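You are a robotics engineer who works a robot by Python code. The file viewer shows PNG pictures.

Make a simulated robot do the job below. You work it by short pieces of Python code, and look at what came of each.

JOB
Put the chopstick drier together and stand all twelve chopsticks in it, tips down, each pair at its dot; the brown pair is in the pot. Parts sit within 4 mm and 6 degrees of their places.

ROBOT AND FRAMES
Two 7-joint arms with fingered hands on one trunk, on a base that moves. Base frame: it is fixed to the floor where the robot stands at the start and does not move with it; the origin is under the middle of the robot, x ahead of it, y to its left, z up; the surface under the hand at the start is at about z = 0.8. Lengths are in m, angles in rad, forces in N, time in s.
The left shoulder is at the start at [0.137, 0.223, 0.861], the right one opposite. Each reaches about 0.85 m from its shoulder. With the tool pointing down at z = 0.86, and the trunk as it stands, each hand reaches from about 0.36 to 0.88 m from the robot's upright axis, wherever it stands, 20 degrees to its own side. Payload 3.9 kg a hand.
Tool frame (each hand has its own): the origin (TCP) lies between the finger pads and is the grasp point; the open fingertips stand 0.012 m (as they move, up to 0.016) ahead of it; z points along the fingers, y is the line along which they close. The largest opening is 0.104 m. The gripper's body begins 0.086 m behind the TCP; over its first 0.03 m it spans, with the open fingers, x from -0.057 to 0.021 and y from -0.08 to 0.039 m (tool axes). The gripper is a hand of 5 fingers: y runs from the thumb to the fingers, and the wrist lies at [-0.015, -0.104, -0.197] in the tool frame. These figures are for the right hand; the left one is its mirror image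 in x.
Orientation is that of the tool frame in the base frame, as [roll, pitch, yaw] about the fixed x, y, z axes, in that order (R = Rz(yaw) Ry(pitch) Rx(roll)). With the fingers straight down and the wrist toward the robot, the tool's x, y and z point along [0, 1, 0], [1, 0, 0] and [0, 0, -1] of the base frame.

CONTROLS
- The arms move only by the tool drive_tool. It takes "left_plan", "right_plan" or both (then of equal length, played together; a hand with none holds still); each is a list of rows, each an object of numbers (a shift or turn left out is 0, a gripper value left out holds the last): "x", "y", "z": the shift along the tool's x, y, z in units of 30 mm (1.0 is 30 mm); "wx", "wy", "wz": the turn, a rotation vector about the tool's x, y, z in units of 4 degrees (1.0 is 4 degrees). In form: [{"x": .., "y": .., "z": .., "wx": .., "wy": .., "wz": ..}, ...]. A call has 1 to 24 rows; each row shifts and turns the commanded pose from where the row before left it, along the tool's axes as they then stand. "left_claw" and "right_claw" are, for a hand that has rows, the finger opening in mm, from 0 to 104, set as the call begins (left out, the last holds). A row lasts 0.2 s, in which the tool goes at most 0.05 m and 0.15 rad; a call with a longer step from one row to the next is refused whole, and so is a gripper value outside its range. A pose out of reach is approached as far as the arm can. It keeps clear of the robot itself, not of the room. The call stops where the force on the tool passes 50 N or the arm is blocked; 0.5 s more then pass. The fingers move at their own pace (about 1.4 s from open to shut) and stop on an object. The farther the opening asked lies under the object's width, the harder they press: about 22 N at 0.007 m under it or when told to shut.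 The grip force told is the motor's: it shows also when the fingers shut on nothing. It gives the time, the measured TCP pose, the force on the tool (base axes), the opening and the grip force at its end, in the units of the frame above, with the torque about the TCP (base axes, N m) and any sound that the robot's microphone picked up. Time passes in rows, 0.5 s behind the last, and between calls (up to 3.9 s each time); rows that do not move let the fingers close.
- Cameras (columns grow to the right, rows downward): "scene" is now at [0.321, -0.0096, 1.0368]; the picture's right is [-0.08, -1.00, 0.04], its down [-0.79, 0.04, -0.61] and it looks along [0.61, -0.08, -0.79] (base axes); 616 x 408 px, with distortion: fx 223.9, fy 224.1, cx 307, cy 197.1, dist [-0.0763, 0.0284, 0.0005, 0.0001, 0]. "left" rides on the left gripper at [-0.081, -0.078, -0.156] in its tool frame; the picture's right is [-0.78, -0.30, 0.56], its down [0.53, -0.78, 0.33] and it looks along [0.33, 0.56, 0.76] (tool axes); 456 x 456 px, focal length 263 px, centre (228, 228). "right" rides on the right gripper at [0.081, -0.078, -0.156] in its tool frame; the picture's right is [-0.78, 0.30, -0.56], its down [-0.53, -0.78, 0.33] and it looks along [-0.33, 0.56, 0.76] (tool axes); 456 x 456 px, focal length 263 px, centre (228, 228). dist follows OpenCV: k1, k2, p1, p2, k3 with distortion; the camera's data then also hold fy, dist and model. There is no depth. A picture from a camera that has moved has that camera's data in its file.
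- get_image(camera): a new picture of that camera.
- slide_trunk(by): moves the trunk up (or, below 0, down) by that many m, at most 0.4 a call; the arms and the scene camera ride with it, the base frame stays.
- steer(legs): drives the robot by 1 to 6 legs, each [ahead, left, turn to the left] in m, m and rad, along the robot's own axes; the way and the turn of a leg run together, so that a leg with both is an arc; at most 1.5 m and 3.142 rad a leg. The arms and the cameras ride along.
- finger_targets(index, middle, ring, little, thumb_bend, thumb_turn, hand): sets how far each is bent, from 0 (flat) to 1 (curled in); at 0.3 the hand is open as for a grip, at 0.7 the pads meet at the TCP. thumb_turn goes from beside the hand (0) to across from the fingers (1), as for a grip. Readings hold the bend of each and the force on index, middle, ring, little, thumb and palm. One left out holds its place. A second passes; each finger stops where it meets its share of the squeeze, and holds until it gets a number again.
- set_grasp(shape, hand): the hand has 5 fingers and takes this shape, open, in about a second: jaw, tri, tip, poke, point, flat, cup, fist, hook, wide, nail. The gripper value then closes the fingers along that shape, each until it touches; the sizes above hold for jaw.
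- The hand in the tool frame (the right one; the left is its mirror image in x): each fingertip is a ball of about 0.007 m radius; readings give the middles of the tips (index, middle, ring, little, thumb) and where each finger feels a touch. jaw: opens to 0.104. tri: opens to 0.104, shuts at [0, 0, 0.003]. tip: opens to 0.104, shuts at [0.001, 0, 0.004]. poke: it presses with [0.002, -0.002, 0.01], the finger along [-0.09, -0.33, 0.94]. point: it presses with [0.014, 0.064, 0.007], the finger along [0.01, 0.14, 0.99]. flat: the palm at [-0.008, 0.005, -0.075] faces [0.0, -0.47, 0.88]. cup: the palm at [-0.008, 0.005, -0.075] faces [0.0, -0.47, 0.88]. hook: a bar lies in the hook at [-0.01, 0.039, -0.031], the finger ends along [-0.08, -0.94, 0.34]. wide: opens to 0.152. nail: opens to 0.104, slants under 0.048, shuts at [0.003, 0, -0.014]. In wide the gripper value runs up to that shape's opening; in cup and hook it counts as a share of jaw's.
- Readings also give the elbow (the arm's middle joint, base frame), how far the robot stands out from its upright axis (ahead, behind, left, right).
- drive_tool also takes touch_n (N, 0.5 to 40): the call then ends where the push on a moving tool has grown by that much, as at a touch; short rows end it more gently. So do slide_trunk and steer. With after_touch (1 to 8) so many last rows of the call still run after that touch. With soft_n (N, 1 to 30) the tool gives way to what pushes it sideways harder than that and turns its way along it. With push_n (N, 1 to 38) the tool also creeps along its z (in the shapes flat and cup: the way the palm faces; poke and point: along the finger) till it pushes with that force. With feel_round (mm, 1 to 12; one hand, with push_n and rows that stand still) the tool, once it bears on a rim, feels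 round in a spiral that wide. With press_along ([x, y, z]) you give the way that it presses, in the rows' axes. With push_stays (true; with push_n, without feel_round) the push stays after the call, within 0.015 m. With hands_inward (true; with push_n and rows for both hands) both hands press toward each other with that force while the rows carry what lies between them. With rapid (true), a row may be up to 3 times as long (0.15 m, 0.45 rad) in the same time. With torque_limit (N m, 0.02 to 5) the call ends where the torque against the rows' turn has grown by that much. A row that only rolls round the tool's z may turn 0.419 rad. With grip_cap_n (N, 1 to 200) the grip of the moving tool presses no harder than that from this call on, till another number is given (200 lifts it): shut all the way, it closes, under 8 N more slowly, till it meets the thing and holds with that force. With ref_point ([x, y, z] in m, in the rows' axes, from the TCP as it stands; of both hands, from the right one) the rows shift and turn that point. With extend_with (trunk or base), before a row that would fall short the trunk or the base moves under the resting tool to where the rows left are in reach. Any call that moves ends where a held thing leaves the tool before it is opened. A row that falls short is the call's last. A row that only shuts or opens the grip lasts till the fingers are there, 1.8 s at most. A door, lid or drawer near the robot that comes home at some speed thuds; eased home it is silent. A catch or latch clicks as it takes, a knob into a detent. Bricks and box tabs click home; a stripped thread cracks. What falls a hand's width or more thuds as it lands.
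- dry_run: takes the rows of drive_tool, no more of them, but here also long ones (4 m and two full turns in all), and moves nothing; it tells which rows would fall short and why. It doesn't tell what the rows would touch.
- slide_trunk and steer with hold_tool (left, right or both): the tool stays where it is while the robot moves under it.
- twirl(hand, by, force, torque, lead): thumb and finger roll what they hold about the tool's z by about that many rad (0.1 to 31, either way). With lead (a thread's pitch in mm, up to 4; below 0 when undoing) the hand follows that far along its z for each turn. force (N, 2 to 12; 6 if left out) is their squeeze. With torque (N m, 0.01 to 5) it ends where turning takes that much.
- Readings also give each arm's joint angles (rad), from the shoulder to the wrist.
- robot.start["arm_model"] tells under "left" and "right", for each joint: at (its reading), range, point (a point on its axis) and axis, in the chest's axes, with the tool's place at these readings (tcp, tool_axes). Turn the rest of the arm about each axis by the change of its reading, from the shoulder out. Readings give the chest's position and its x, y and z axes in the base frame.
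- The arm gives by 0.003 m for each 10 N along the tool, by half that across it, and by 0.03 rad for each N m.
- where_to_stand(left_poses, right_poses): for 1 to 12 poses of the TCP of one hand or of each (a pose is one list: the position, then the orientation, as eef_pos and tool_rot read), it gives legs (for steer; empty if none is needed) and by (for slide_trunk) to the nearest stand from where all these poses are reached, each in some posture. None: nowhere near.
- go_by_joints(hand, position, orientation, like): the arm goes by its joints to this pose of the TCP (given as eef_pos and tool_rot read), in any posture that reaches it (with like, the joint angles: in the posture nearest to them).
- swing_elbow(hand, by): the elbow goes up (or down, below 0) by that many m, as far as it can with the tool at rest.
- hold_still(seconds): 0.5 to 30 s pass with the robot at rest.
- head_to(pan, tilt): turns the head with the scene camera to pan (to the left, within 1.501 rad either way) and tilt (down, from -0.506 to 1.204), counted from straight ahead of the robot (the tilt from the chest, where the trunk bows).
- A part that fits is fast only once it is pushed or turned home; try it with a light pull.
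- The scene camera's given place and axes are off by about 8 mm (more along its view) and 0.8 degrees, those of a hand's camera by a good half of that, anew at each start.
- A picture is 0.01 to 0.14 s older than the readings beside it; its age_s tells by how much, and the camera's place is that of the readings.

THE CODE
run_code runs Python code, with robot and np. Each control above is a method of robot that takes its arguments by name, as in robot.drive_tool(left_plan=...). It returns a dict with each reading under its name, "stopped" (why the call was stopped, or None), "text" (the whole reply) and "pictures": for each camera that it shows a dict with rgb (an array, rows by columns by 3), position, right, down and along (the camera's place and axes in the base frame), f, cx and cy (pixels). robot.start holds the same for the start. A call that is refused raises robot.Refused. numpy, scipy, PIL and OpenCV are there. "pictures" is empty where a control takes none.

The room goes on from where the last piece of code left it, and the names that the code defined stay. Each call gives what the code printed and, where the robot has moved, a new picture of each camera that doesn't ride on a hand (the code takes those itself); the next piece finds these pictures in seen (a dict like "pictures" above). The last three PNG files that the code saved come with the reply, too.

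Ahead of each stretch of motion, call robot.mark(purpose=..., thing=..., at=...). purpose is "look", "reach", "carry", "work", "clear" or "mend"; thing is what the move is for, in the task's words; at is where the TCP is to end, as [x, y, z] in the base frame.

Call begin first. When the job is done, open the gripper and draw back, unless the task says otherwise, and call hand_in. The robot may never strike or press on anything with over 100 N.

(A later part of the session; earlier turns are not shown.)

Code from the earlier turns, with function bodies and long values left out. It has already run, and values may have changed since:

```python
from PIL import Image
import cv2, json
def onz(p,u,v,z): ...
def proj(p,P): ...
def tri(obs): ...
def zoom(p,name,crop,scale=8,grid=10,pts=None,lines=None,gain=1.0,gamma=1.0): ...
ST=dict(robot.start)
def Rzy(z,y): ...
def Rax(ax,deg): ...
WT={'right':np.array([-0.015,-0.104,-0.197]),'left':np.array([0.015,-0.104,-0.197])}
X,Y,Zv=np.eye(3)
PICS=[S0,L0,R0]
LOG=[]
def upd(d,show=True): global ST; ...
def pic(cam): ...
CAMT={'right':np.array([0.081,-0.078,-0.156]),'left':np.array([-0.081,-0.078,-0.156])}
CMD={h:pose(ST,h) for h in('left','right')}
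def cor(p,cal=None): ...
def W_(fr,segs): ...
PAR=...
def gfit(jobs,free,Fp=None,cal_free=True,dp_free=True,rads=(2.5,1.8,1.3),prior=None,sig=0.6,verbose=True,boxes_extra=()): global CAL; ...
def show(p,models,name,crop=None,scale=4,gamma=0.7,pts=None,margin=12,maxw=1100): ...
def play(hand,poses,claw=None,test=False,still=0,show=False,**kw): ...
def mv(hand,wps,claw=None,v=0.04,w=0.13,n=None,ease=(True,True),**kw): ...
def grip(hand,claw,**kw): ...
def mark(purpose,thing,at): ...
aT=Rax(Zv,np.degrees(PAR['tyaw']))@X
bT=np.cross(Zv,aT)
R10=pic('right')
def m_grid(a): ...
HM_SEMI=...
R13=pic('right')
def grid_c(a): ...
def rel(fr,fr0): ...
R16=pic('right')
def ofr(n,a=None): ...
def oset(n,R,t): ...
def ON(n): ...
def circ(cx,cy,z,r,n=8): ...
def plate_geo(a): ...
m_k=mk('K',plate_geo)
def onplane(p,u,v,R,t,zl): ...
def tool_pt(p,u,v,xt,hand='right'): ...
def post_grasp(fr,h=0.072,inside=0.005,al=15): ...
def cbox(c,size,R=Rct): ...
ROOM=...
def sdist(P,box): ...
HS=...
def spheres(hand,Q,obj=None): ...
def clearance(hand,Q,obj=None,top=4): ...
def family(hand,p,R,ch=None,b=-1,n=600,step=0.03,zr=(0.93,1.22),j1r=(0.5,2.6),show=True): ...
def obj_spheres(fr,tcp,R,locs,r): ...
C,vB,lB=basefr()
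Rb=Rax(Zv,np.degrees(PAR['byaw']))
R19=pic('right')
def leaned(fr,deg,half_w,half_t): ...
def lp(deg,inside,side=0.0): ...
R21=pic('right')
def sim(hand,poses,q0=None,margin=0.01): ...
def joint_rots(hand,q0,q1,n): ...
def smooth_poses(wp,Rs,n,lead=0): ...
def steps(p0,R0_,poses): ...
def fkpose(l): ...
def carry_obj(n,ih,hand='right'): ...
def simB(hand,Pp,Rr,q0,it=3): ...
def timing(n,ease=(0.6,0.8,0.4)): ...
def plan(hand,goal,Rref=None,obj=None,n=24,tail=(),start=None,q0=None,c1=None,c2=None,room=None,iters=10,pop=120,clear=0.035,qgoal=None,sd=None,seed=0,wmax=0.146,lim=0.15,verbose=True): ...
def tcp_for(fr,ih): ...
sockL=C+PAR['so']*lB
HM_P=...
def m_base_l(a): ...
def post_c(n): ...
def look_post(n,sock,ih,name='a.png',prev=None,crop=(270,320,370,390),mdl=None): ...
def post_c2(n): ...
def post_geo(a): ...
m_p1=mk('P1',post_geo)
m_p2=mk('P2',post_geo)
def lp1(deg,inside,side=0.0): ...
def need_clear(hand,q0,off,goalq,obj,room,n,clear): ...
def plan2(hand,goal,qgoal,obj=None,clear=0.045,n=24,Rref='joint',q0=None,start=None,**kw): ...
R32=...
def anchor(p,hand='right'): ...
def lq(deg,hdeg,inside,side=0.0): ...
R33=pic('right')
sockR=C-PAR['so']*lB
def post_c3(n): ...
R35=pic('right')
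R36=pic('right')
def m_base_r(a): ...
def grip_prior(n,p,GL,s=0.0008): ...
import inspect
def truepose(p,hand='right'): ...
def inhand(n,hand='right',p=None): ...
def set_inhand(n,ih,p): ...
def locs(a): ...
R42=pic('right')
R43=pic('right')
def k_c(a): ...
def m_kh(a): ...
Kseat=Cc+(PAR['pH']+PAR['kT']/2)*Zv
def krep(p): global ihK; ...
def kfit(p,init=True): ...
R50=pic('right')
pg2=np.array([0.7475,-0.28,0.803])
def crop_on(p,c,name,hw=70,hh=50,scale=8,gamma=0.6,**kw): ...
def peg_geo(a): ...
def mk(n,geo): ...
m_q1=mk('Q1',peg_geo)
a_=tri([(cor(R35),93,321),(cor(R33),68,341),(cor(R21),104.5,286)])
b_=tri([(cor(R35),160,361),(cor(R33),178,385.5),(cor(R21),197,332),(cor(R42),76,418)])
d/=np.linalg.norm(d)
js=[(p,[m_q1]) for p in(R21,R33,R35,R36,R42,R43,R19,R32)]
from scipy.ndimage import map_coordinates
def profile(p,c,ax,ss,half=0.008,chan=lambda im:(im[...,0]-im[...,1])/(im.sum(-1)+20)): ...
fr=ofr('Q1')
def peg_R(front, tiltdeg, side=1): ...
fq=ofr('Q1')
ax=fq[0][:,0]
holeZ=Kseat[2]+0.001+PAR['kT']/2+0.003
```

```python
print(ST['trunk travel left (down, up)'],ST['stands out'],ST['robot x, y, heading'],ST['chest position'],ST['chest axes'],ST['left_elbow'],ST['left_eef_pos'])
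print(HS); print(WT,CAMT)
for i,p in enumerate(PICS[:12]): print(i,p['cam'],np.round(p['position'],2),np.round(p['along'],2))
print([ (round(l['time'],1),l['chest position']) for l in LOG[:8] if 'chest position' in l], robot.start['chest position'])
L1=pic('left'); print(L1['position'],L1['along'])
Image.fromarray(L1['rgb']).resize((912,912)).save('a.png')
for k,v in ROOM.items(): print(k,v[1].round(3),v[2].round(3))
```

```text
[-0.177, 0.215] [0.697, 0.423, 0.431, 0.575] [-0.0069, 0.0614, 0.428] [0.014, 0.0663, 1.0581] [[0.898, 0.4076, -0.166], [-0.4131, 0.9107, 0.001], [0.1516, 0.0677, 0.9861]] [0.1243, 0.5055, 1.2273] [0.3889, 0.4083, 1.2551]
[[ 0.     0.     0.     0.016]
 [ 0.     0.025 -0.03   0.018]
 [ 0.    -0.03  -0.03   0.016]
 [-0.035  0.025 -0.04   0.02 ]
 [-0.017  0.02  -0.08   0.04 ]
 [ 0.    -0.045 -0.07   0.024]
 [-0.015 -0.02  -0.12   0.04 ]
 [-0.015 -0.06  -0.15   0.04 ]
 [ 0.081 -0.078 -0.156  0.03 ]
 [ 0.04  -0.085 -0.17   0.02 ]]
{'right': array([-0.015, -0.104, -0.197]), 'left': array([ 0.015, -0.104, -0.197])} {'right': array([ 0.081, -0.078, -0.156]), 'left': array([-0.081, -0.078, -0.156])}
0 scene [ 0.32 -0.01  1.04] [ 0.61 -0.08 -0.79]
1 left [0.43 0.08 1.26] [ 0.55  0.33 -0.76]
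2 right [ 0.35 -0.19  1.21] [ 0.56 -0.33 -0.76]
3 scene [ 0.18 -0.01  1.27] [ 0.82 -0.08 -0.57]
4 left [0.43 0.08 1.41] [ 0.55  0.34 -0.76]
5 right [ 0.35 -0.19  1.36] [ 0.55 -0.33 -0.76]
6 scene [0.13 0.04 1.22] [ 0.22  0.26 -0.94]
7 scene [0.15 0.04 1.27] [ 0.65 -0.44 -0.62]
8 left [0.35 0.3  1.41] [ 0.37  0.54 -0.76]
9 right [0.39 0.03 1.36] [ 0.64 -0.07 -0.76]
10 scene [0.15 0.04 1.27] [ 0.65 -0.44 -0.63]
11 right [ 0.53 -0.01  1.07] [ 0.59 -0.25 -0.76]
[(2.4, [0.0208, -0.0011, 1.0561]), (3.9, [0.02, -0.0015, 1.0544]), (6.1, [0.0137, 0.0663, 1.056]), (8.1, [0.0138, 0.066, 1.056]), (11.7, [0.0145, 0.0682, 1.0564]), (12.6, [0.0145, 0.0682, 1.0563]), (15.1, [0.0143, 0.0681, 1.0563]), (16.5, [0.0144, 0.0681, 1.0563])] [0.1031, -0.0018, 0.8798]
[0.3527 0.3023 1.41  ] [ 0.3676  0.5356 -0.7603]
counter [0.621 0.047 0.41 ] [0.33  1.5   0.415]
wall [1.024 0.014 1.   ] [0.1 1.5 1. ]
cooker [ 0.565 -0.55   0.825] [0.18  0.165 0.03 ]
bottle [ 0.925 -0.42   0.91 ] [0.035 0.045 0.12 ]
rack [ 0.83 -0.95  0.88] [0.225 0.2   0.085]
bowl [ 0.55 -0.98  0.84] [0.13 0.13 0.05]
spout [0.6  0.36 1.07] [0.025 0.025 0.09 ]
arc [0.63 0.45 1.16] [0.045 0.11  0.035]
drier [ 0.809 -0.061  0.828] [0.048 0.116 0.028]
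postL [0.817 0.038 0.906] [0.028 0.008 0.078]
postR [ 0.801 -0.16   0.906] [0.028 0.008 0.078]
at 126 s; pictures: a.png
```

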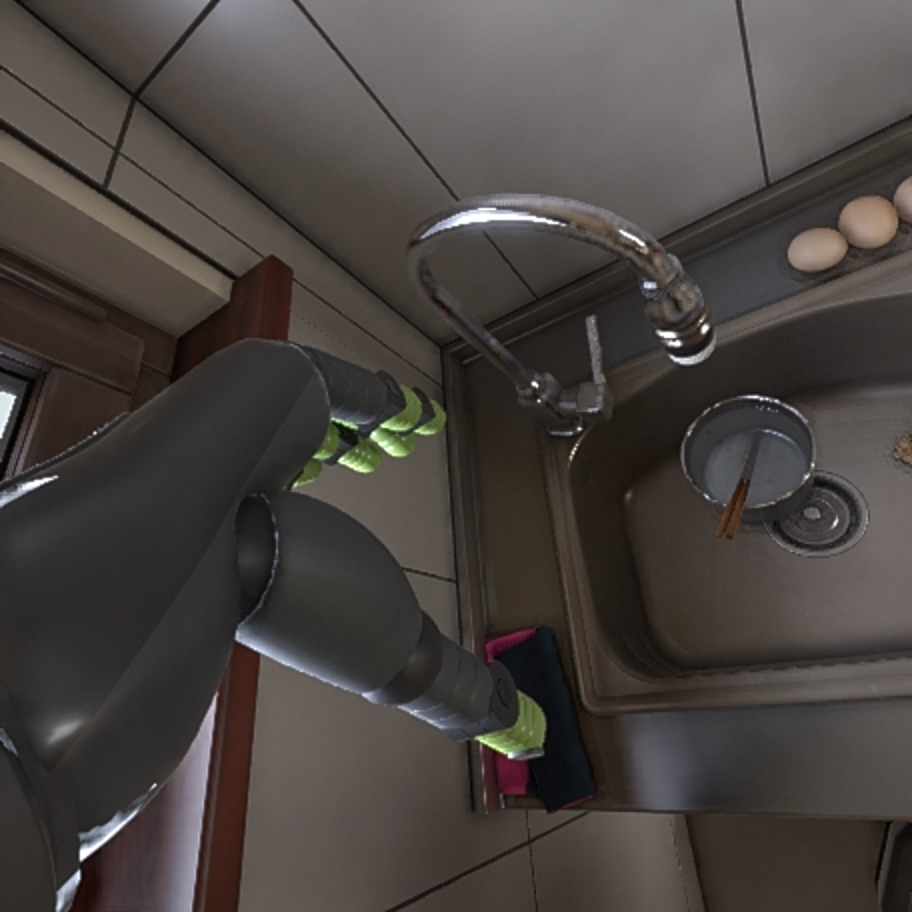

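```python
def peg_C(front,tiltdeg):
    f=front/np.linalg.norm(front); t=np.radians(tiltdeg); l=np.cross(Zv,f)
    return Rzy(np.sin(t)*f+np.cos(t)*l,-Zv)
for t in(0,20,30,45):
    print('=== tilt',t)
    for nm,s in(('L',sockL),('R',sockR)):
        for b in(-1,1):
            P=np.array([s[0],s[1],holeZ])-0.04*vB
            print('insert',nm,b); family('right',P,peg_C(vB,t),b=b,step=0.08,zr=(0.97,1.2))
d2=np.array([0.743-0.752,-0.242+0.317,0]); d2/=np.linalg.norm(d2)
for b in(-1,1):
    print('pick2',b); family('right',np.array([0.751,-0.307,0.795]),peg_R(d2,0),b=b,step=0.06,zr=(0.95,1.25))
    print('pick1 t30',b); family('right',fq[1]+0.028*ax,peg_R(-ax,30),b=b,step=0.03,zr=(0.95,1.25))
```

```text
=== tilt 0
insert L -1
       [ 1.41  0.47  0.13  0.67  0.98 -1.77  1.9 ] [ 0.46 -0.14  0.98]
       [ 1.8   0.8  -1.65  0.67  2.51 -1.29  1.82] [ 0.45 -0.22  1.07]
insert L 1
       [ 1.41  0.46  0.14  0.67 -2.18  1.78 -1.24] [ 0.46 -0.14  0.98]
       [ 1.8   0.8  -1.65  0.67 -0.63  1.29 -1.33] [ 0.45 -0.22  1.07]
insert R -1
insert R 1
=== tilt 20
insert L -1
       [ 1.29  0.88 -0.68  1.2   1.61 -1.17  2.52] [ 0.43 -0.26  0.97]
       [ 1.83  1.02 -1.65  1.2   2.2  -0.82  2.38] [ 0.42 -0.29  1.07]
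insert L 1
       [ 1.31  0.9  -0.73  1.2  -1.5   1.15 -0.62] [ 0.43 -0.26  0.98]
       [ 1.77  1.02 -1.56  1.2  -1.    0.85 -0.74] [ 0.42 -0.29  1.06]
       [ 2.24  0.9  -2.39  1.2  -0.3   0.66 -1.1 ] [ 0.42 -0.27  1.14]
insert R -1
       [ 1.07  1.1  -0.31  1.04  1.75 -1.44  2.17] [ 0.38 -0.33  0.97]
       [ 1.76  1.3  -1.53  1.04  2.35 -1.15  2.01] [ 0.36 -0.36  1.05]
insert R 1
       [ 1.07  1.1  -0.29  1.04 -1.4   1.45 -0.97] [ 0.38 -0.33  0.97]
       [ 1.75  1.3  -1.52  1.04 -0.79  1.15 -1.13] [ 0.36 -0.36  1.05]
=== tilt 30
insert L -1
       [ 1.3   0.96 -0.81  1.37  1.5  -1.01  2.83] [ 0.42 -0.28  0.98]
       [ 1.87  1.06 -1.7   1.37  1.94 -0.68  2.76] [ 0.41 -0.3   1.07]
       [ 2.33  0.91 -2.47  1.37  2.64 -0.44  2.37] [ 0.41 -0.27  1.16]
insert L 1
       [ 1.27  0.93 -0.73  1.37 -1.68  1.05 -0.32] [ 0.42 -0.28  0.97]
       [ 1.78  1.06 -1.56  1.37 -1.28  0.73 -0.36] [ 0.41 -0.3   1.06]
       [ 2.26  0.96 -2.34  1.37 -0.69  0.48 -0.65] [ 0.41 -0.28  1.14]
insert R -1
       [ 0.9   1.19 -0.26  1.26  1.73 -1.24  2.41] [ 0.36 -0.36  0.97]
       [ 1.76  1.39 -1.54  1.26  2.22 -0.94  2.27] [ 0.34 -0.38  1.05]
insert R 1
       [ 0.91  1.19 -0.27  1.26 -1.41  1.24 -0.73] [ 0.36 -0.36  0.97]
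       [ 1.75  1.39 -1.51  1.26 -0.93  0.95 -0.87] [ 0.34 -0.38  1.05]
=== tilt 45
insert L -1
       [ 1.31  0.97 -0.88  1.54  1.16 -0.98 -2.95] [ 0.42 -0.28  0.98]
       [ 1.8   1.06 -1.6   1.54  1.36 -0.7  -2.83] [ 0.41 -0.3   1.06]
       [ 2.33  0.93 -2.4   1.54  1.65 -0.36 -2.79] [ 0.41 -0.28  1.16]
insert L 1
       [ 1.35  0.99 -0.94  1.54 -1.97  0.95  0.2 ] [ 0.42 -0.29  0.99]
       [ 1.86  1.06 -1.68  1.54 -1.76  0.67  0.32] [ 0.41 -0.3   1.07]
       [ 2.31  0.94 -2.37  1.54 -1.51  0.38  0.36] [ 0.41 -0.28  1.15]
insert R -1
       [ 0.73  1.26 -0.21  1.51  1.53 -1.03  2.84] [ 0.33 -0.37  0.98]
       [ 1.9   1.46 -1.68  1.51  1.86 -0.73  2.79] [ 0.32 -0.39  1.06]
insert R 1
       [ 0.73  1.26 -0.21  1.51 -1.61  1.03 -0.3 ] [ 0.33 -0.37  0.97]
       [ 1.82  1.46 -1.6   1.51 -1.29  0.74 -0.35] [ 0.32 -0.39  1.06]
pick2 -1
       [ 0.79  1.16 -0.3   1.12  1.1  -1.09  0.  ] [ 0.35 -0.35  0.95]
       [ 1.23  1.33 -1.09  1.12  1.42 -0.86  0.09] [ 0.35 -0.37  1.01]
       [ 2.13  1.29 -2.36  1.12  1.81 -0.62  0.07] [ 0.36 -0.36  1.08]
pick1 t30 -1
       [ 2.49  1.69 -2.44  1.24  2.16 -1.96 -1.44] [ 0.27 -0.42  1.02]
       [ 1.41  1.64 -1.52  1.23  2.29 -1.87 -1.51] [ 0.27 -0.42  1.05]
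pick2 1
pick1 t30 1
       [ 2.49  1.69 -2.44  1.23 -0.98  1.96  1.7 ] [ 0.27 -0.42  1.02]
       [ 1.38  1.64 -1.5   1.23 -0.85  1.87  1.63] [ 0.27 -0.42  1.05]
       [2.6  0.96 2.52 1.23 0.05 1.58 0.98] [ 0.37 -0.32  1.18]
at 126 s; pictures: none, as the robot has not moved
```

```python
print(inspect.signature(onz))
fq=ofr('Q1'); L=lambda P:(fq[0].T@(P-fq[1])*1e3).round(1)
for p,pts in((R21,[(85,323),(131,344),(172,362)]),(R35,[(58,388),(110,401),(190,417)]),(R33,[(58,404),(90,415)])):
    print([L(onz(cor(p),u,v,0.824)) for u,v in pts])
print('rests',[L(onz(cor(R33),u,v,0.8145)) for u,v in[(92,337),(102,340),(77,366),(88,369),(152,362),(161,365),(146,391),(155,393)]])
print('rests',[L(onz(cor(R43),u,v,0.8145)) for u,v in[(63,417),(74,420)]])
print(fq)
print(CMD['right'][1].round(2))
```

```text
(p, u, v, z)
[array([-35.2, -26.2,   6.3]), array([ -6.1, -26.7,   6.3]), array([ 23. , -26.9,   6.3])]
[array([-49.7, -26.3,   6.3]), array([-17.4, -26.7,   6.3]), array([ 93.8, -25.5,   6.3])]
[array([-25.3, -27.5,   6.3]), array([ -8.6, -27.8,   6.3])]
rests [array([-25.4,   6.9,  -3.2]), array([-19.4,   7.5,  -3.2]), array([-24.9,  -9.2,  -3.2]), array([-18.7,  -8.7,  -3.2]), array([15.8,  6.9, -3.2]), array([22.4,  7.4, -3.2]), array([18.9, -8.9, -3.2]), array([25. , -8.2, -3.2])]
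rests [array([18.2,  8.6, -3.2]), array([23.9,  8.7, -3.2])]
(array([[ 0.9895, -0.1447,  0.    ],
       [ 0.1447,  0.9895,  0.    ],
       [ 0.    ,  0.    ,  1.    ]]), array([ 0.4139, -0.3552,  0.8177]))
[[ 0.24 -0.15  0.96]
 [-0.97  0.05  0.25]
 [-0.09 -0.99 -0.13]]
at 126 s; pictures: none, as the robot has not moved
```

```python
def toolgrid(p,x,name,crop,scale,ys=range(-60,61,10),zs=range(-60,21,10),gamma=0.5,tips=True):
    pos,R=truepose(p); T=lambda v:pos+R@(np.array(v)*1e-3)
    ls=[(T((x,y,zs[0])),T((x,y,zs[-1]))) for y in ys]+[(T((x,ys[0],z)),T((x,ys[-1],z))) for z in zs]
    q=cor(p); im=zoom(q,None,crop,scale,grid=0,gamma=gamma)
    ov=zoom(q,None,crop,scale,grid=0,gamma=gamma,lines=ls,pts=[T(np.array(t)*1e3) for t in p['st']['right_fingertips']] if tips else None)
    im=(0.55*im+0.45*ov).astype(np.uint8)
    for y in ys:
        for z in zs:
            if y%20==0 and z%20==0:
                u,v=proj(q,T((x,y,z)))[0]; cv2.putText(im,'%d,%d'%(y,z),(int((u-crop[0]+.5)*scale),int((v-crop[1]+.5)*scale)),0,0.4,(255,255,0),1)
    Image.fromarray(im).save(name)
toolgrid(R42,0,'a.png',(190,250,350,390),7,ys=range(-60,1,10))
toolgrid(R42,8,'b.png',(200,160,340,290),8,ys=range(0,61,10))
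print(R42['st']['right_fingertips'],R42['st']['right_bend'])
```

```text
[[0.008, 0.0226, 0.0036], [-0.0082, 0.0228, 0.003], [-0.0244, -0.0066, -0.0548], [-0.0361, -0.0084, -0.0614], [0.0001, -0.0239, 0.0039]] [0.57, 0.58, 0.95, 0.96, 0.57, 1.0]
at 126 s; pictures: a.png, b.png
```

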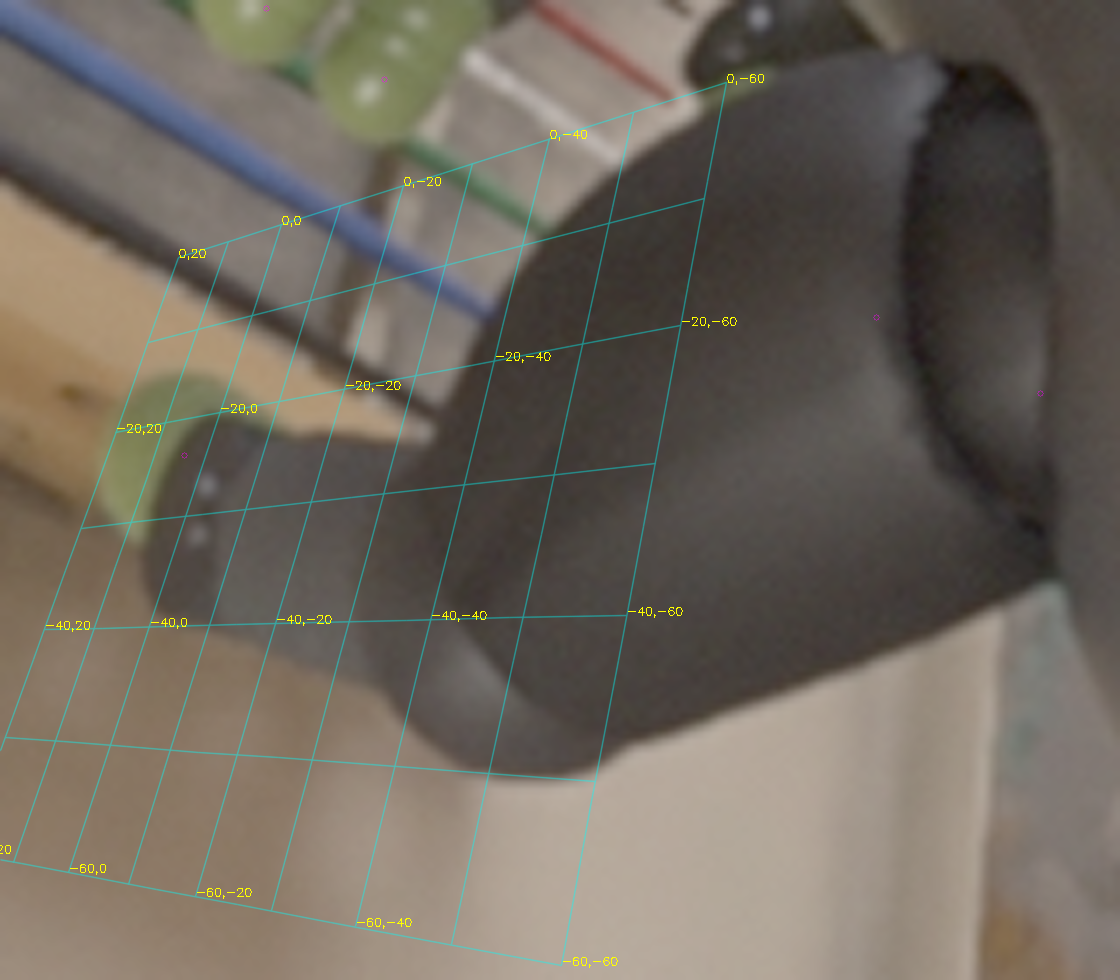

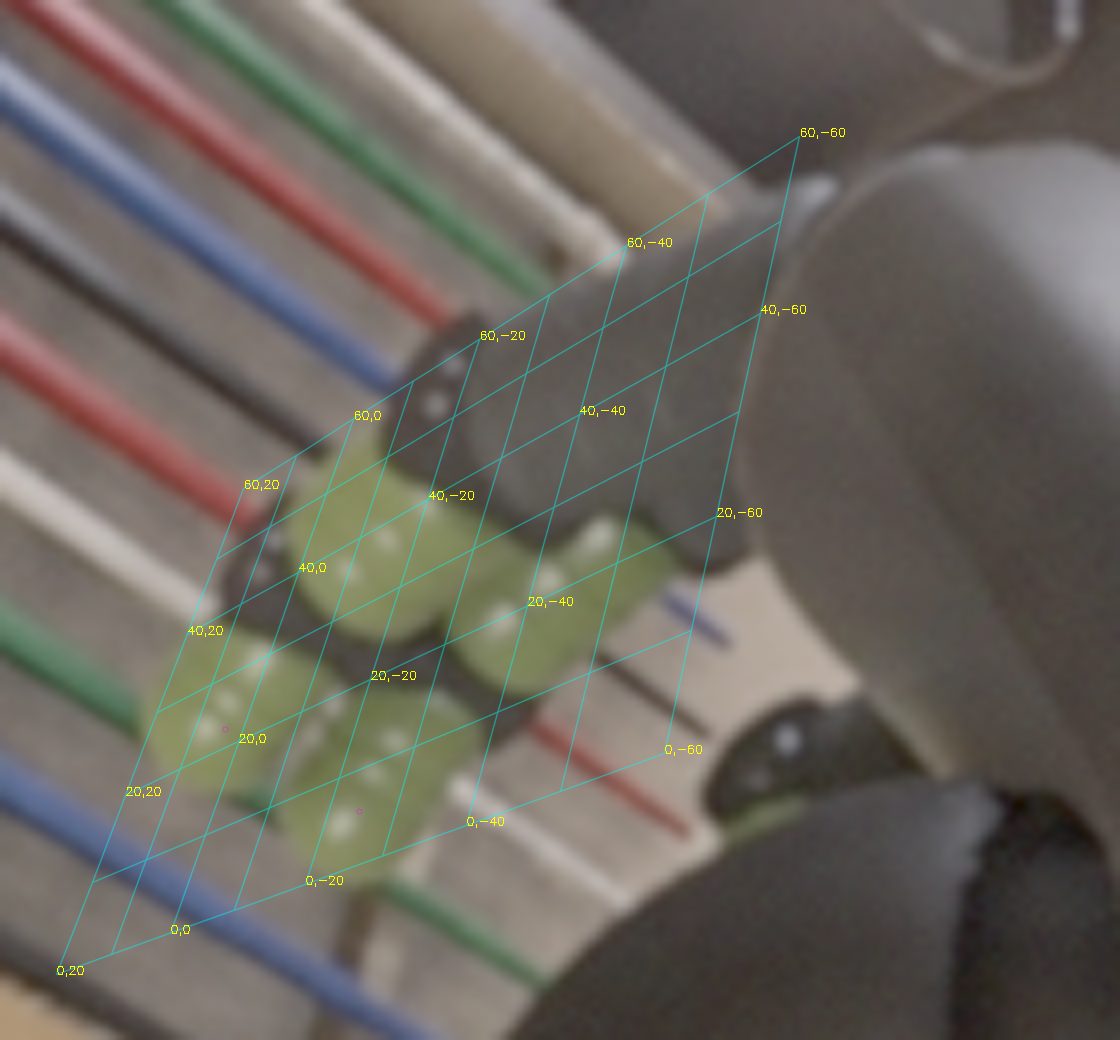

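```python
p,R=CMD['right']
out=p-0.06*vB+0.003*Zv
mark('clear','top plate',out)
grip('right',32)
mv('right',[(out,R)],v=0.025)
R51=pic('right'); R51['masks']=[HM_SEMI]; S51=pic('scene')
ROOM['plate']=(Rb,Kseat+0.001*Zv,np.array([0.028,0.116,0.0065]))
gfit([(R51,[m_grid,m_base_r,m_p1,m_k,m_kh])],ON('K'),cal_free=False)
print(rel(ofr('K'),(Rb,Kseat)))
show(R51,[m_k,m_kh,m_p1,m_p2],'a.png',(30,60,380,400),3);
zoom(cor(S51),'b.png',(170,110,270,190),11,grid=0);
```

```text
t 127.6 stopped None pos [ 0.7967 -0.0614  0.9561] err [-0.0007 -0.0005 -0.001 ] rot err [ 0.001  0.    -0.001] F [-0.3, 0.2, 0.0] T [-0.02, -0.02, 0.0] open 0.0313 grip 0.0
   q [1.737, 1.121, -1.461, 1.545, 1.131, -1.0, -2.391] elbow [0.4059, -0.3158, 1.0523] ff [0.0, 0.0, 0.0, 0.0, 0.1, 0.1]
   >> right joints allow a turn about the tool's z of: [4.014, -2.269]
   tips [[0.0088, 0.0224, 0.0045], [-0.009, 0.0233, 0.0034], [-0.0252, -0.0066, -0.0569], [-0.0372, -0.0074, -0.0619], [0.0, -0.0239, 0.0035]]
t 129.1 stopped None pos [ 0.7393 -0.0563  0.959 ] err [ 0.0017 -0.0002 -0.0011] rot err [ 0.002  0.001 -0.001] F [-0.9, -0.5, 0.4] T [0.0, -0.01, 0.01] open 0.0313 grip 0.0
   q [1.733, 1.222, -1.447, 1.806, 1.061, -1.082, -2.231] elbow [0.3826, -0.3409, 1.0581] ff [0.0, 0.0, 0.0, 0.0, 0.0, 0.0]
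   >> right joints allow a turn about the tool's z of: [1.222, -2.269]
Kx=0.8081(0.6) Ky=-0.0621(0.1) Kz=0.9605(0.3) Kyaw=0.0075(2.7) Kroll=0.0077(1.7) Kpitch=-0.0029(3.4)
edges n/median|r| [(538, 0.21)]
dp [[-0.7, -0.7, 1.2, 1.5, 3.2, 6.3]]
(array([-0.0011, -0.0012,  0.0023]), array([ 0.4521, -0.129 ,  0.4281]))
at 129 s; pictures: scene, a.png, b.png
```

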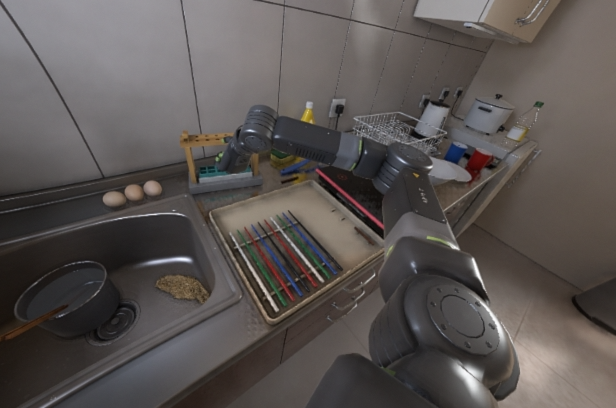

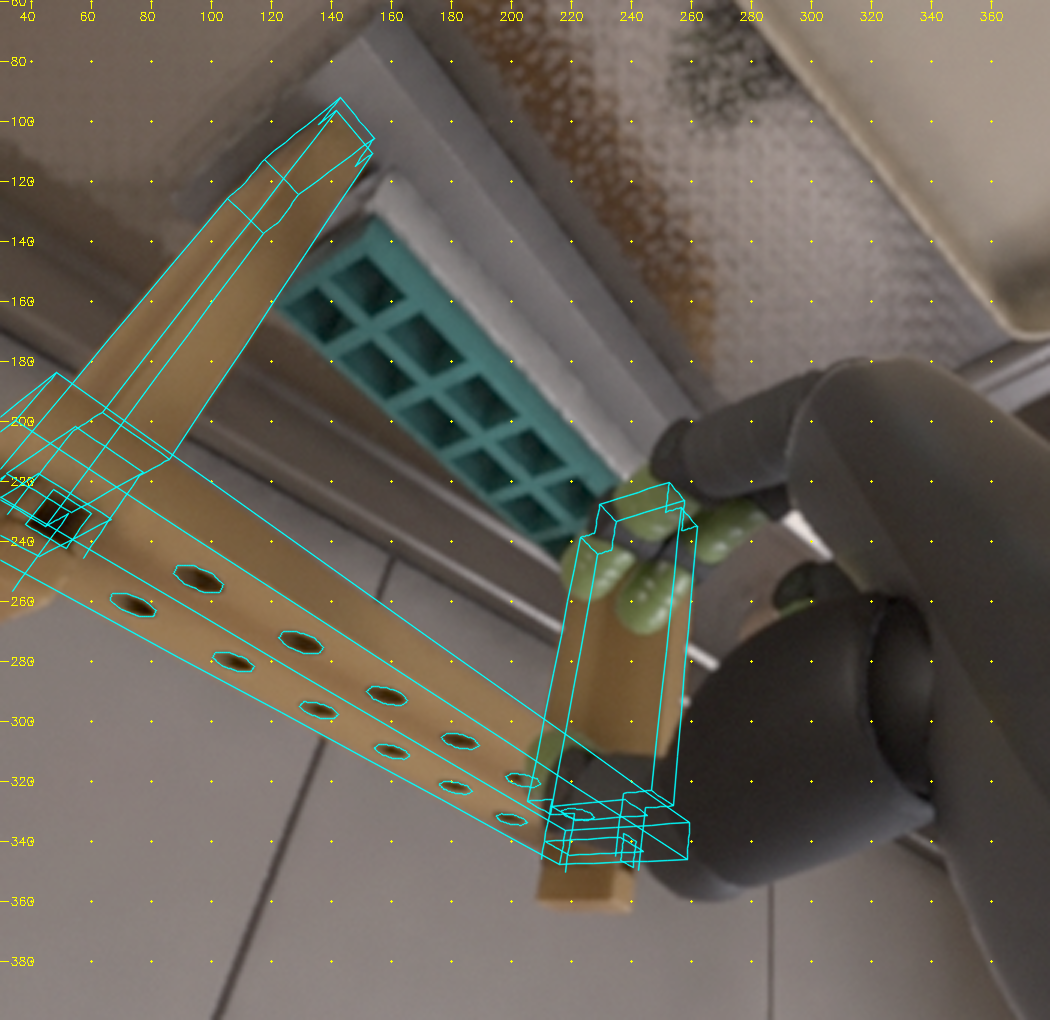

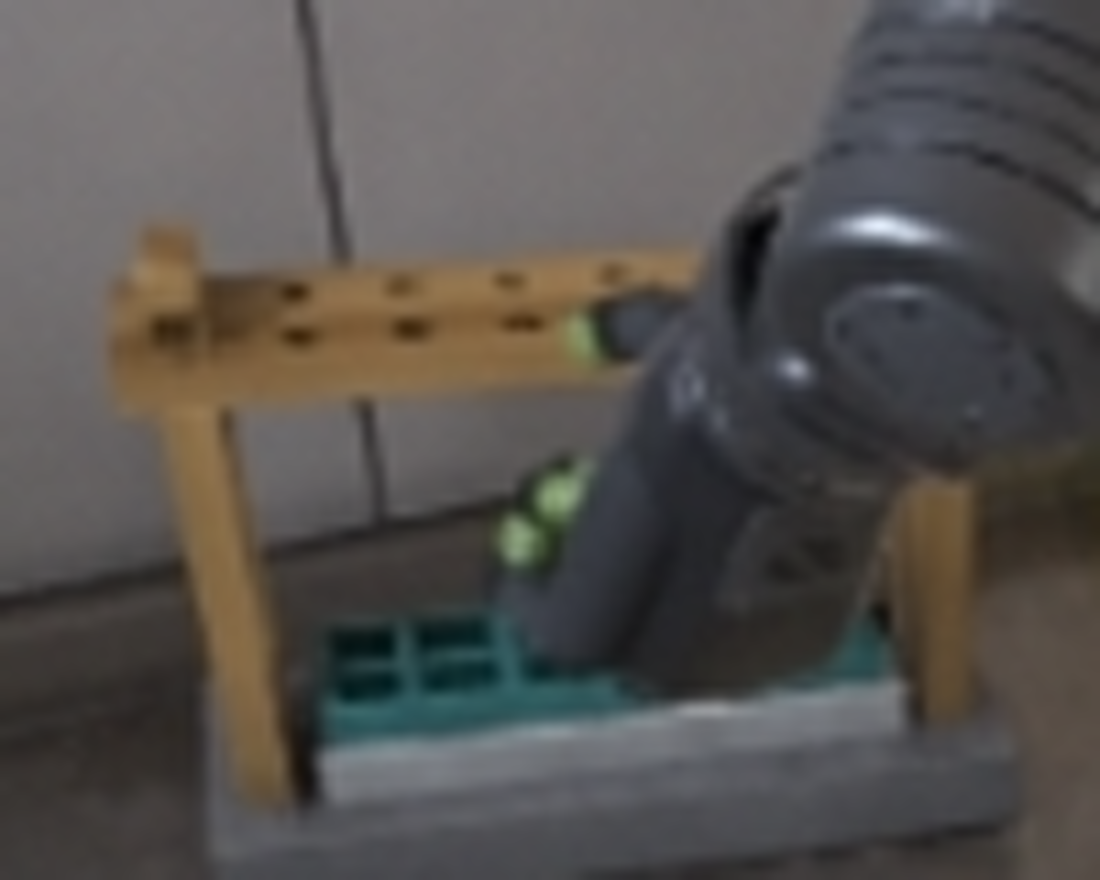

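```python
R50['masks']=[HM_P]
oset('P2',Rb,sockL+0.0015*Zv)
gfit([(R51,[m_grid,m_base_r,m_p1,m_p2,m_k,m_kh]),(R50,[m_grid,m_base_r,m_p1,m_k,m_kh])],ON('K')+['P1z','P1roll','P1pitch','P2roll','P2pitch'],cal_free=False,rads=(3.5,2.5,1.5))
for n,f0 in(('K',(Rb,Kseat)),('P1',(Rb,sockR)),('P2',(Rb,sockL))): print(n,rel(ofr(n),f0))
show(R51,[m_k,m_kh,m_p1,m_p2],'a.png',(170,210,290,375),6);
fq=ofr('Q1'); ax=fq[0][:,0]
Rq=Rax(ax,-8)@peg_R(-ax,20)
print(Rq.round(3))   # thumb side must rise: y_tool tips downward
gp=fq[1]+(PAR['qL']/2-0.0065)*ax+0.0003*Zv
pQ=gp-Rq@np.array([0.001,0,0.0035]); preQ=pQ-0.045*Rq[:,2]
print(pQ,preQ)
family('right',pQ,Rq,step=0.03);print(); family('right',preQ,Rq,step=0.03);
```

```text
Kx=0.8089(0.3) Ky=-0.0618(0.1) Kz=0.9598(0.2) Kyaw=0.0024(1.5) Kroll=0.0032(1.4) Kpitch=-0.0046(2.3) P1z=0.8296(0.3) P1roll=-0.0109(1.1) P1pitch=-0.0019(2.5) P2roll=-0.0026(9.6) P2pitch=0.0058(8.7)
edges n/median|r| [(554, 0.2), (592, 0.21)]
dp [[-0.7, -0.1, 0.8, 0.2, 2.3, 5.1], [0.2, 2.5, -0.3, 0.0, -1.9, 2.7]]
K (array([-0.0003, -0.0009,  0.0016]), array([ 0.2055, -0.2499,  0.1395]))
P1 (array([ 0.    , -0.0007,  0.002 ]), array([ 0.0763, -0.1597,  0.0004]))
P2 (array([0.    , 0.    , 0.0015]), array([-0.1758,  0.3172,  0.0004]))
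[[-0.937 -0.143 -0.319]
 [-0.089  0.98  -0.179]
 [ 0.339 -0.139 -0.931]]
[ 0.4463 -0.3501  0.8209] [ 0.4606 -0.342   0.8628]
       [ 2.6   1.84 -2.28  1.46  1.89 -1.96 -1.33] [ 0.24 -0.43  0.99]
       [ 2.23  1.78 -2.06  1.46  2.   -1.85 -1.38] [ 0.24 -0.43  1.02]
       [ 1.71  1.75 -1.67  1.46  2.11 -1.75 -1.43] [ 0.24 -0.43  1.05]
       [ 1.15  1.76 -1.25  1.46  2.21 -1.66 -1.5 ] [ 0.24 -0.43  1.08]
       [ 0.71  1.81 -0.94  1.46  2.33 -1.57 -1.57] [ 0.25 -0.42  1.11]

       [ 2.38  1.74 -2.07  1.43  2.01 -1.96 -1.3 ] [ 0.25 -0.43  1.02]
       [ 1.68  1.71 -1.51  1.43  2.11 -1.85 -1.36] [ 0.25 -0.43  1.05]
       [ 1.03  1.75 -1.    1.43  2.22 -1.76 -1.42] [ 0.25 -0.43  1.09]
       [ 0.62  1.82 -0.74  1.43  2.34 -1.67 -1.5 ] [ 0.26 -0.42  1.12]
at 129 s; pictures: a.png
```

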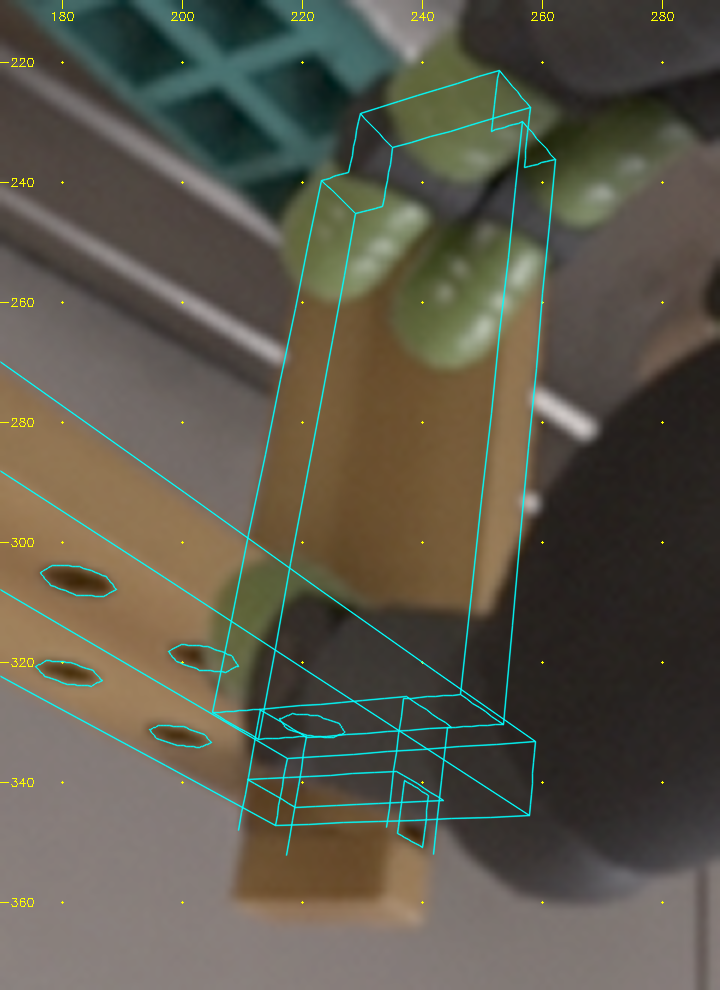

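```python
anchor(R51)
ROOM['rimR']=cbox(fq[1]-0.028*bT-0.009*Zv+0.07*aT,(0.4,0.004,0.03))
ps=plan2('right',(preQ,Rq),[1.35,1.73,-1.25,1.43,2.16,-1.8,-1.39],tail=[(pQ-0.02*Rq[:,2],Rq),(pQ,Rq)],clear=0.04,n=20,c1=np.array([-0.08,-0.04,0.0]),c2=np.array([0.05,0.04,0.07]),iters=14)
t=play('right',ps,test=True)
if 'every' in t:
    mark('reach','first peg',pQ)
    d=robot.set_grasp(shape='tip',hand='right'); upd(d,False); print(ST['right_fingertips'],ST['right_bend'])
    play('right',ps,claw=15)
    R52=pic('right'); S52=pic('scene'); print(ST['right_fingertips'])
    show(R52,[m_q1],'a.png',(100,170,360,400),4)
    zoom(cor(S52),'b.png',(170,110,280,200),10,grid=0);
```

```text
cost 0.73 {'err': 0.0, 'margin': 0.154, 'dp': 0.031, 'dw': 0.136, 'dq': 0.081, 'length': 0.411, 'turn': 2.216, 'clear': 0.022} q end [ 1.61  1.76 -1.59  1.46  2.13 -1.73 -1.45] x [-0.04 -0.04 -0.02  0.15  0.13  0.05 -0.04 -0.03  0.05  0.12]
   tcp [[0.73, -0.06, 0.96], [0.7, -0.1, 0.94], [0.65, -0.15, 0.92], [0.59, -0.22, 0.9], [0.51, -0.3, 0.88]] elbow z [1.06 1.06 1.06 1.06 1.06 1.05 1.05 1.06] [(0.022, 'counter', 'hand0', 19), (0.033, 'plate', 'hand0', 0), (0.034, 'cooker', 'hand2', 19)]
20 rows: every row is in reach
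[[0.0014, 0.0582, 0.0035], [-0.009, -0.0039, -0.0435], [-0.0249, -0.007, -0.0558], [-0.0372, -0.0074, -0.0619], [0.0001, -0.0595, 0.001]] [0.3, 0.91, 0.95, 0.96, 0.33, 0.98]
t 134.4 stopped None pos [ 0.4583 -0.3414  0.8628] err [-0.0023  0.0006  0.    ] rot err [ 0.001 -0.002 -0.01 ] F [0.2, -0.3, -0.6] T [-0.02, 0.01, -0.01] open 0.0162 grip 0.0
   q [1.58, 1.733, -1.415, 1.456, 2.133, -1.838, -1.346] elbow [0.2447, -0.4315, 1.056] ff [0.1, 0.0, 0.1, 0.0, 0.0, 0.1]
   >> right joints allow a turn about the tool's z of: [2.793, -0.349]
[[0.0012, 0.014, 0.0046], [-0.0088, -0.0035, -0.0474], [-0.0256, -0.0069, -0.0557], [-0.0358, -0.0082, -0.0621], [-0.0005, -0.0158, 0.0032]]
at 134 s; pictures: scene, a.png, b.png
```

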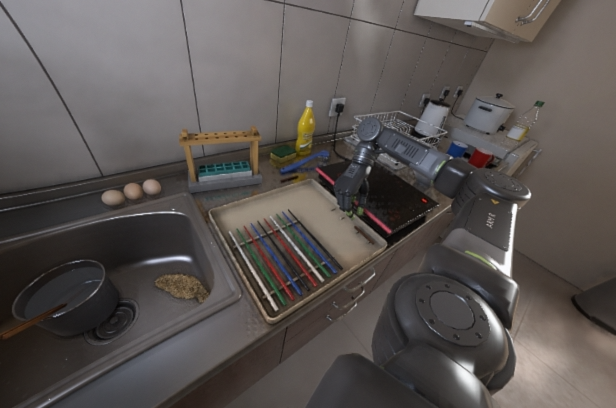

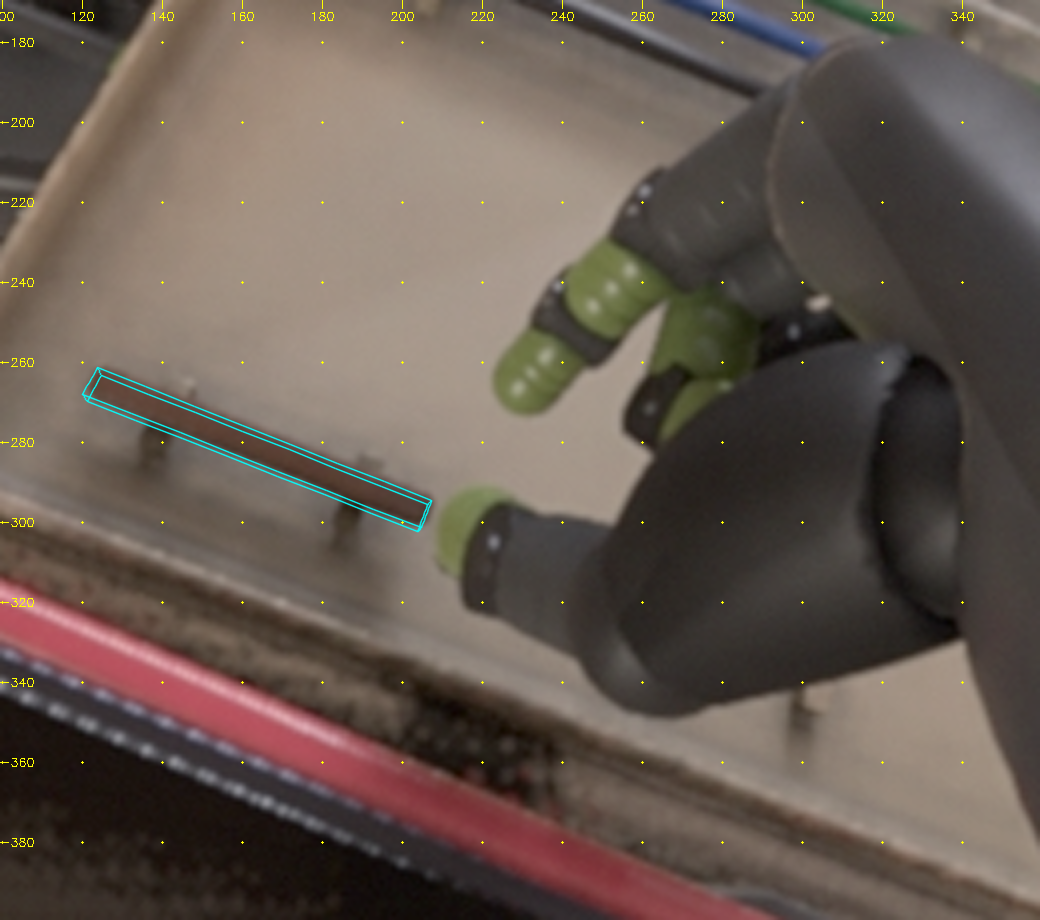

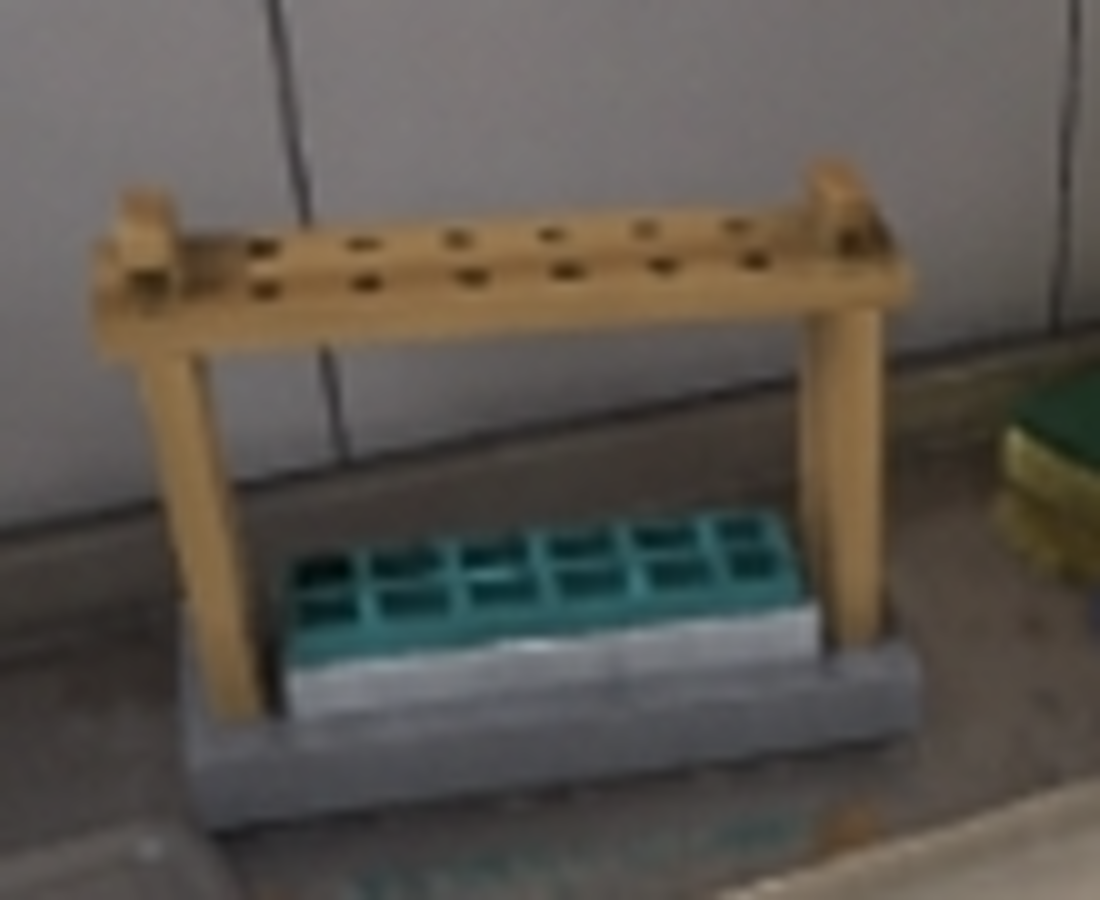

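```python
PAR['Q1z']=0.8172
gfit([(R52,[m_q1])],[],cal_free=False)
anchor(R52); print(CMD['right'][0])
fq=ofr('Q1'); gp=fq[1]+(PAR['qL']/2-0.0065)*ax+0.0003*Zv
pQ=gp-Rq@np.array([0.0005,-0.0015,0.0039])
d=mv('right',[(pQ-0.02*Rq[:,2],Rq),(pQ,Rq)],v=0.012,touch_n=2.5)
R53=pic('right'); print(ST['right_fingertips'])
gfit([(R53,[m_q1])],[],cal_free=False)
pos,R=truepose(R53)
for i in(0,4): print('tip',i,(fq[0].T@(pos+R@np.array(ST['right_fingertips'][i])-fq[1])*1e3).round(1))
show(R53,[m_q1],'a.png',(110,210,300,350),6,gamma=0.6);
```

```text
edges n/median|r| [(98, 0.36)]
dp [[-0.3, -0.5, -0.7, -1.0, 0.3, -0.3]]
[ 0.4569 -0.3408  0.8633]
t 136.7 stopped None pos [ 0.4472 -0.3482  0.8197] err [ 0.0015  0.0004 -0.0011] rot err [-0.     0.002  0.004] F [-0.5, 0.6, -0.1] T [0.0, 0.0, -0.01] open 0.0162 grip 0.1
   q [1.513, 1.754, -1.508, 1.466, 2.143, -1.723, -1.445] elbow [0.2419, -0.4361, 1.057] ff [0.0, 0.1, 0.0, 0.0, 0.0, 0.0]
   >> right joints allow a turn about the tool's z of: [2.967, -0.524]
[[0.0012, 0.014, 0.0046], [-0.0088, -0.0035, -0.0474], [-0.0256, -0.0069, -0.0557], [-0.0358, -0.0082, -0.0621], [-0.0005, -0.0158, 0.0032]]

edges n/median|r| [(74, 0.22)]
dp [[-0.6, -0.3, -0.6, -0.3, 0.6, -0.9]]
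tip 0 [31.  14.5 -2.3]
tip 4 [ 33.1 -14.9   2.6]
at 137 s; pictures: scene, a.png
```

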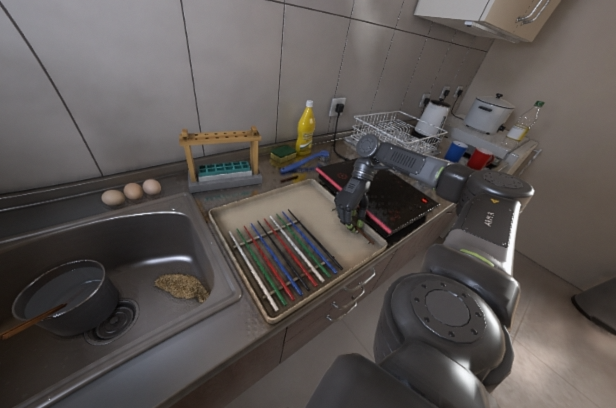

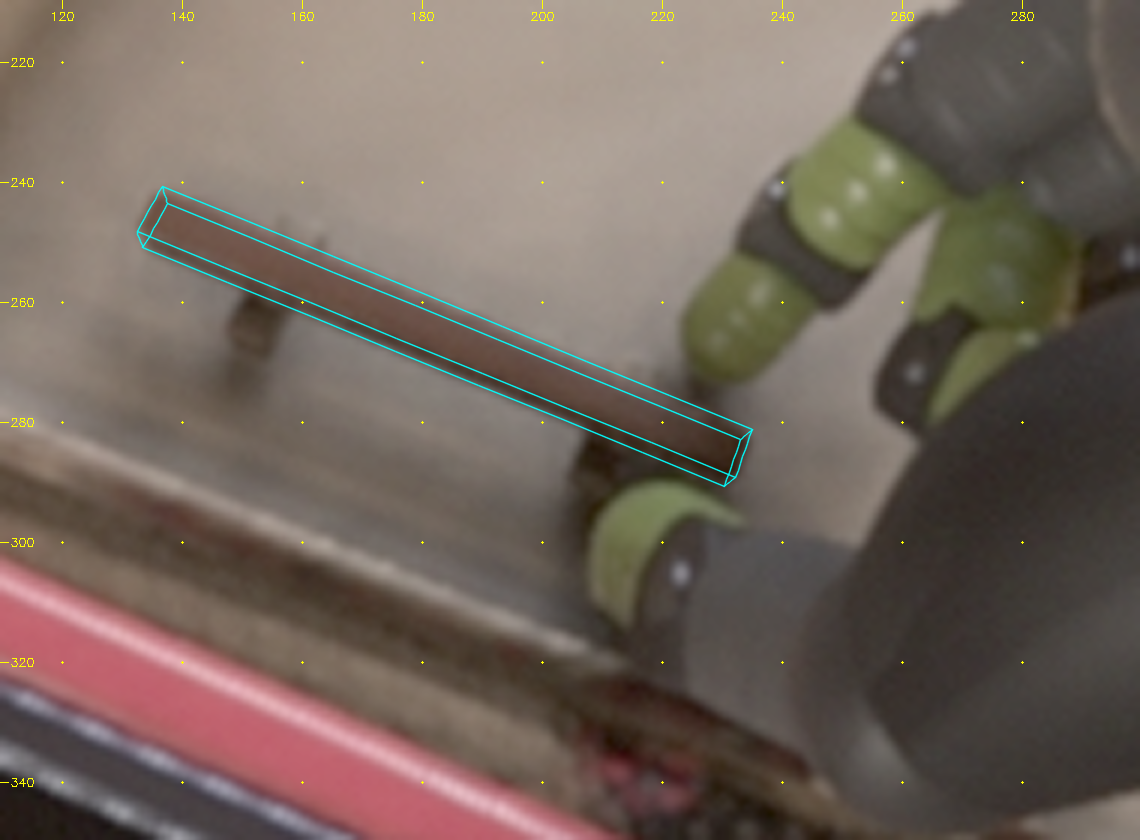

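```python
anchor(R53); p,R=CMD['right']
mid=p+R@np.array([0.0004,-0.0009,0.0039]); R2=Rax(ax,4)@R
p2=mid-0.0012*ax-R2@np.array([0.0004,-0.0009,0.0039])
play('right',[(p2,R2)],claw=0,still=7,grip_cap_n=7)
print(ST['right_fingertips'],ST['right_touch'])
R54=pic('right')
show(R54,[m_q1],'a.png',(110,210,300,350),6,gamma=0.6);
```

```text
t 138.4 stopped None pos [ 0.4464 -0.3487  0.8188] err [ 0.0005  0.0009 -0.002 ] rot err [0.004 0.004 0.002] F [0.1, 0.2, -0.1] T [0.0, 0.03, -0.02] open 0.0056 grip 3.1
   q [1.51, 1.747, -1.527, 1.414, 2.21, -1.738, -1.506] elbow [0.242, -0.4342, 1.0601] ff [2.5, 0.1, 0.1, 0.1, 2.5, 0.1]
   >> right joints allow a turn about the tool's z of: [3.142, -0.524]
[[0.0017, 0.0097, 0.0043], [-0.0089, -0.0031, -0.0541], [-0.0246, -0.0065, -0.061], [-0.0357, -0.0075, -0.0671], [-0.0001, -0.0084, 0.0024]] [[0.0005, 0.0038, 0.0045], None, None, None, [0.0001, -0.0023, 0.0037]]
at 138 s; pictures: scene, a.png
```

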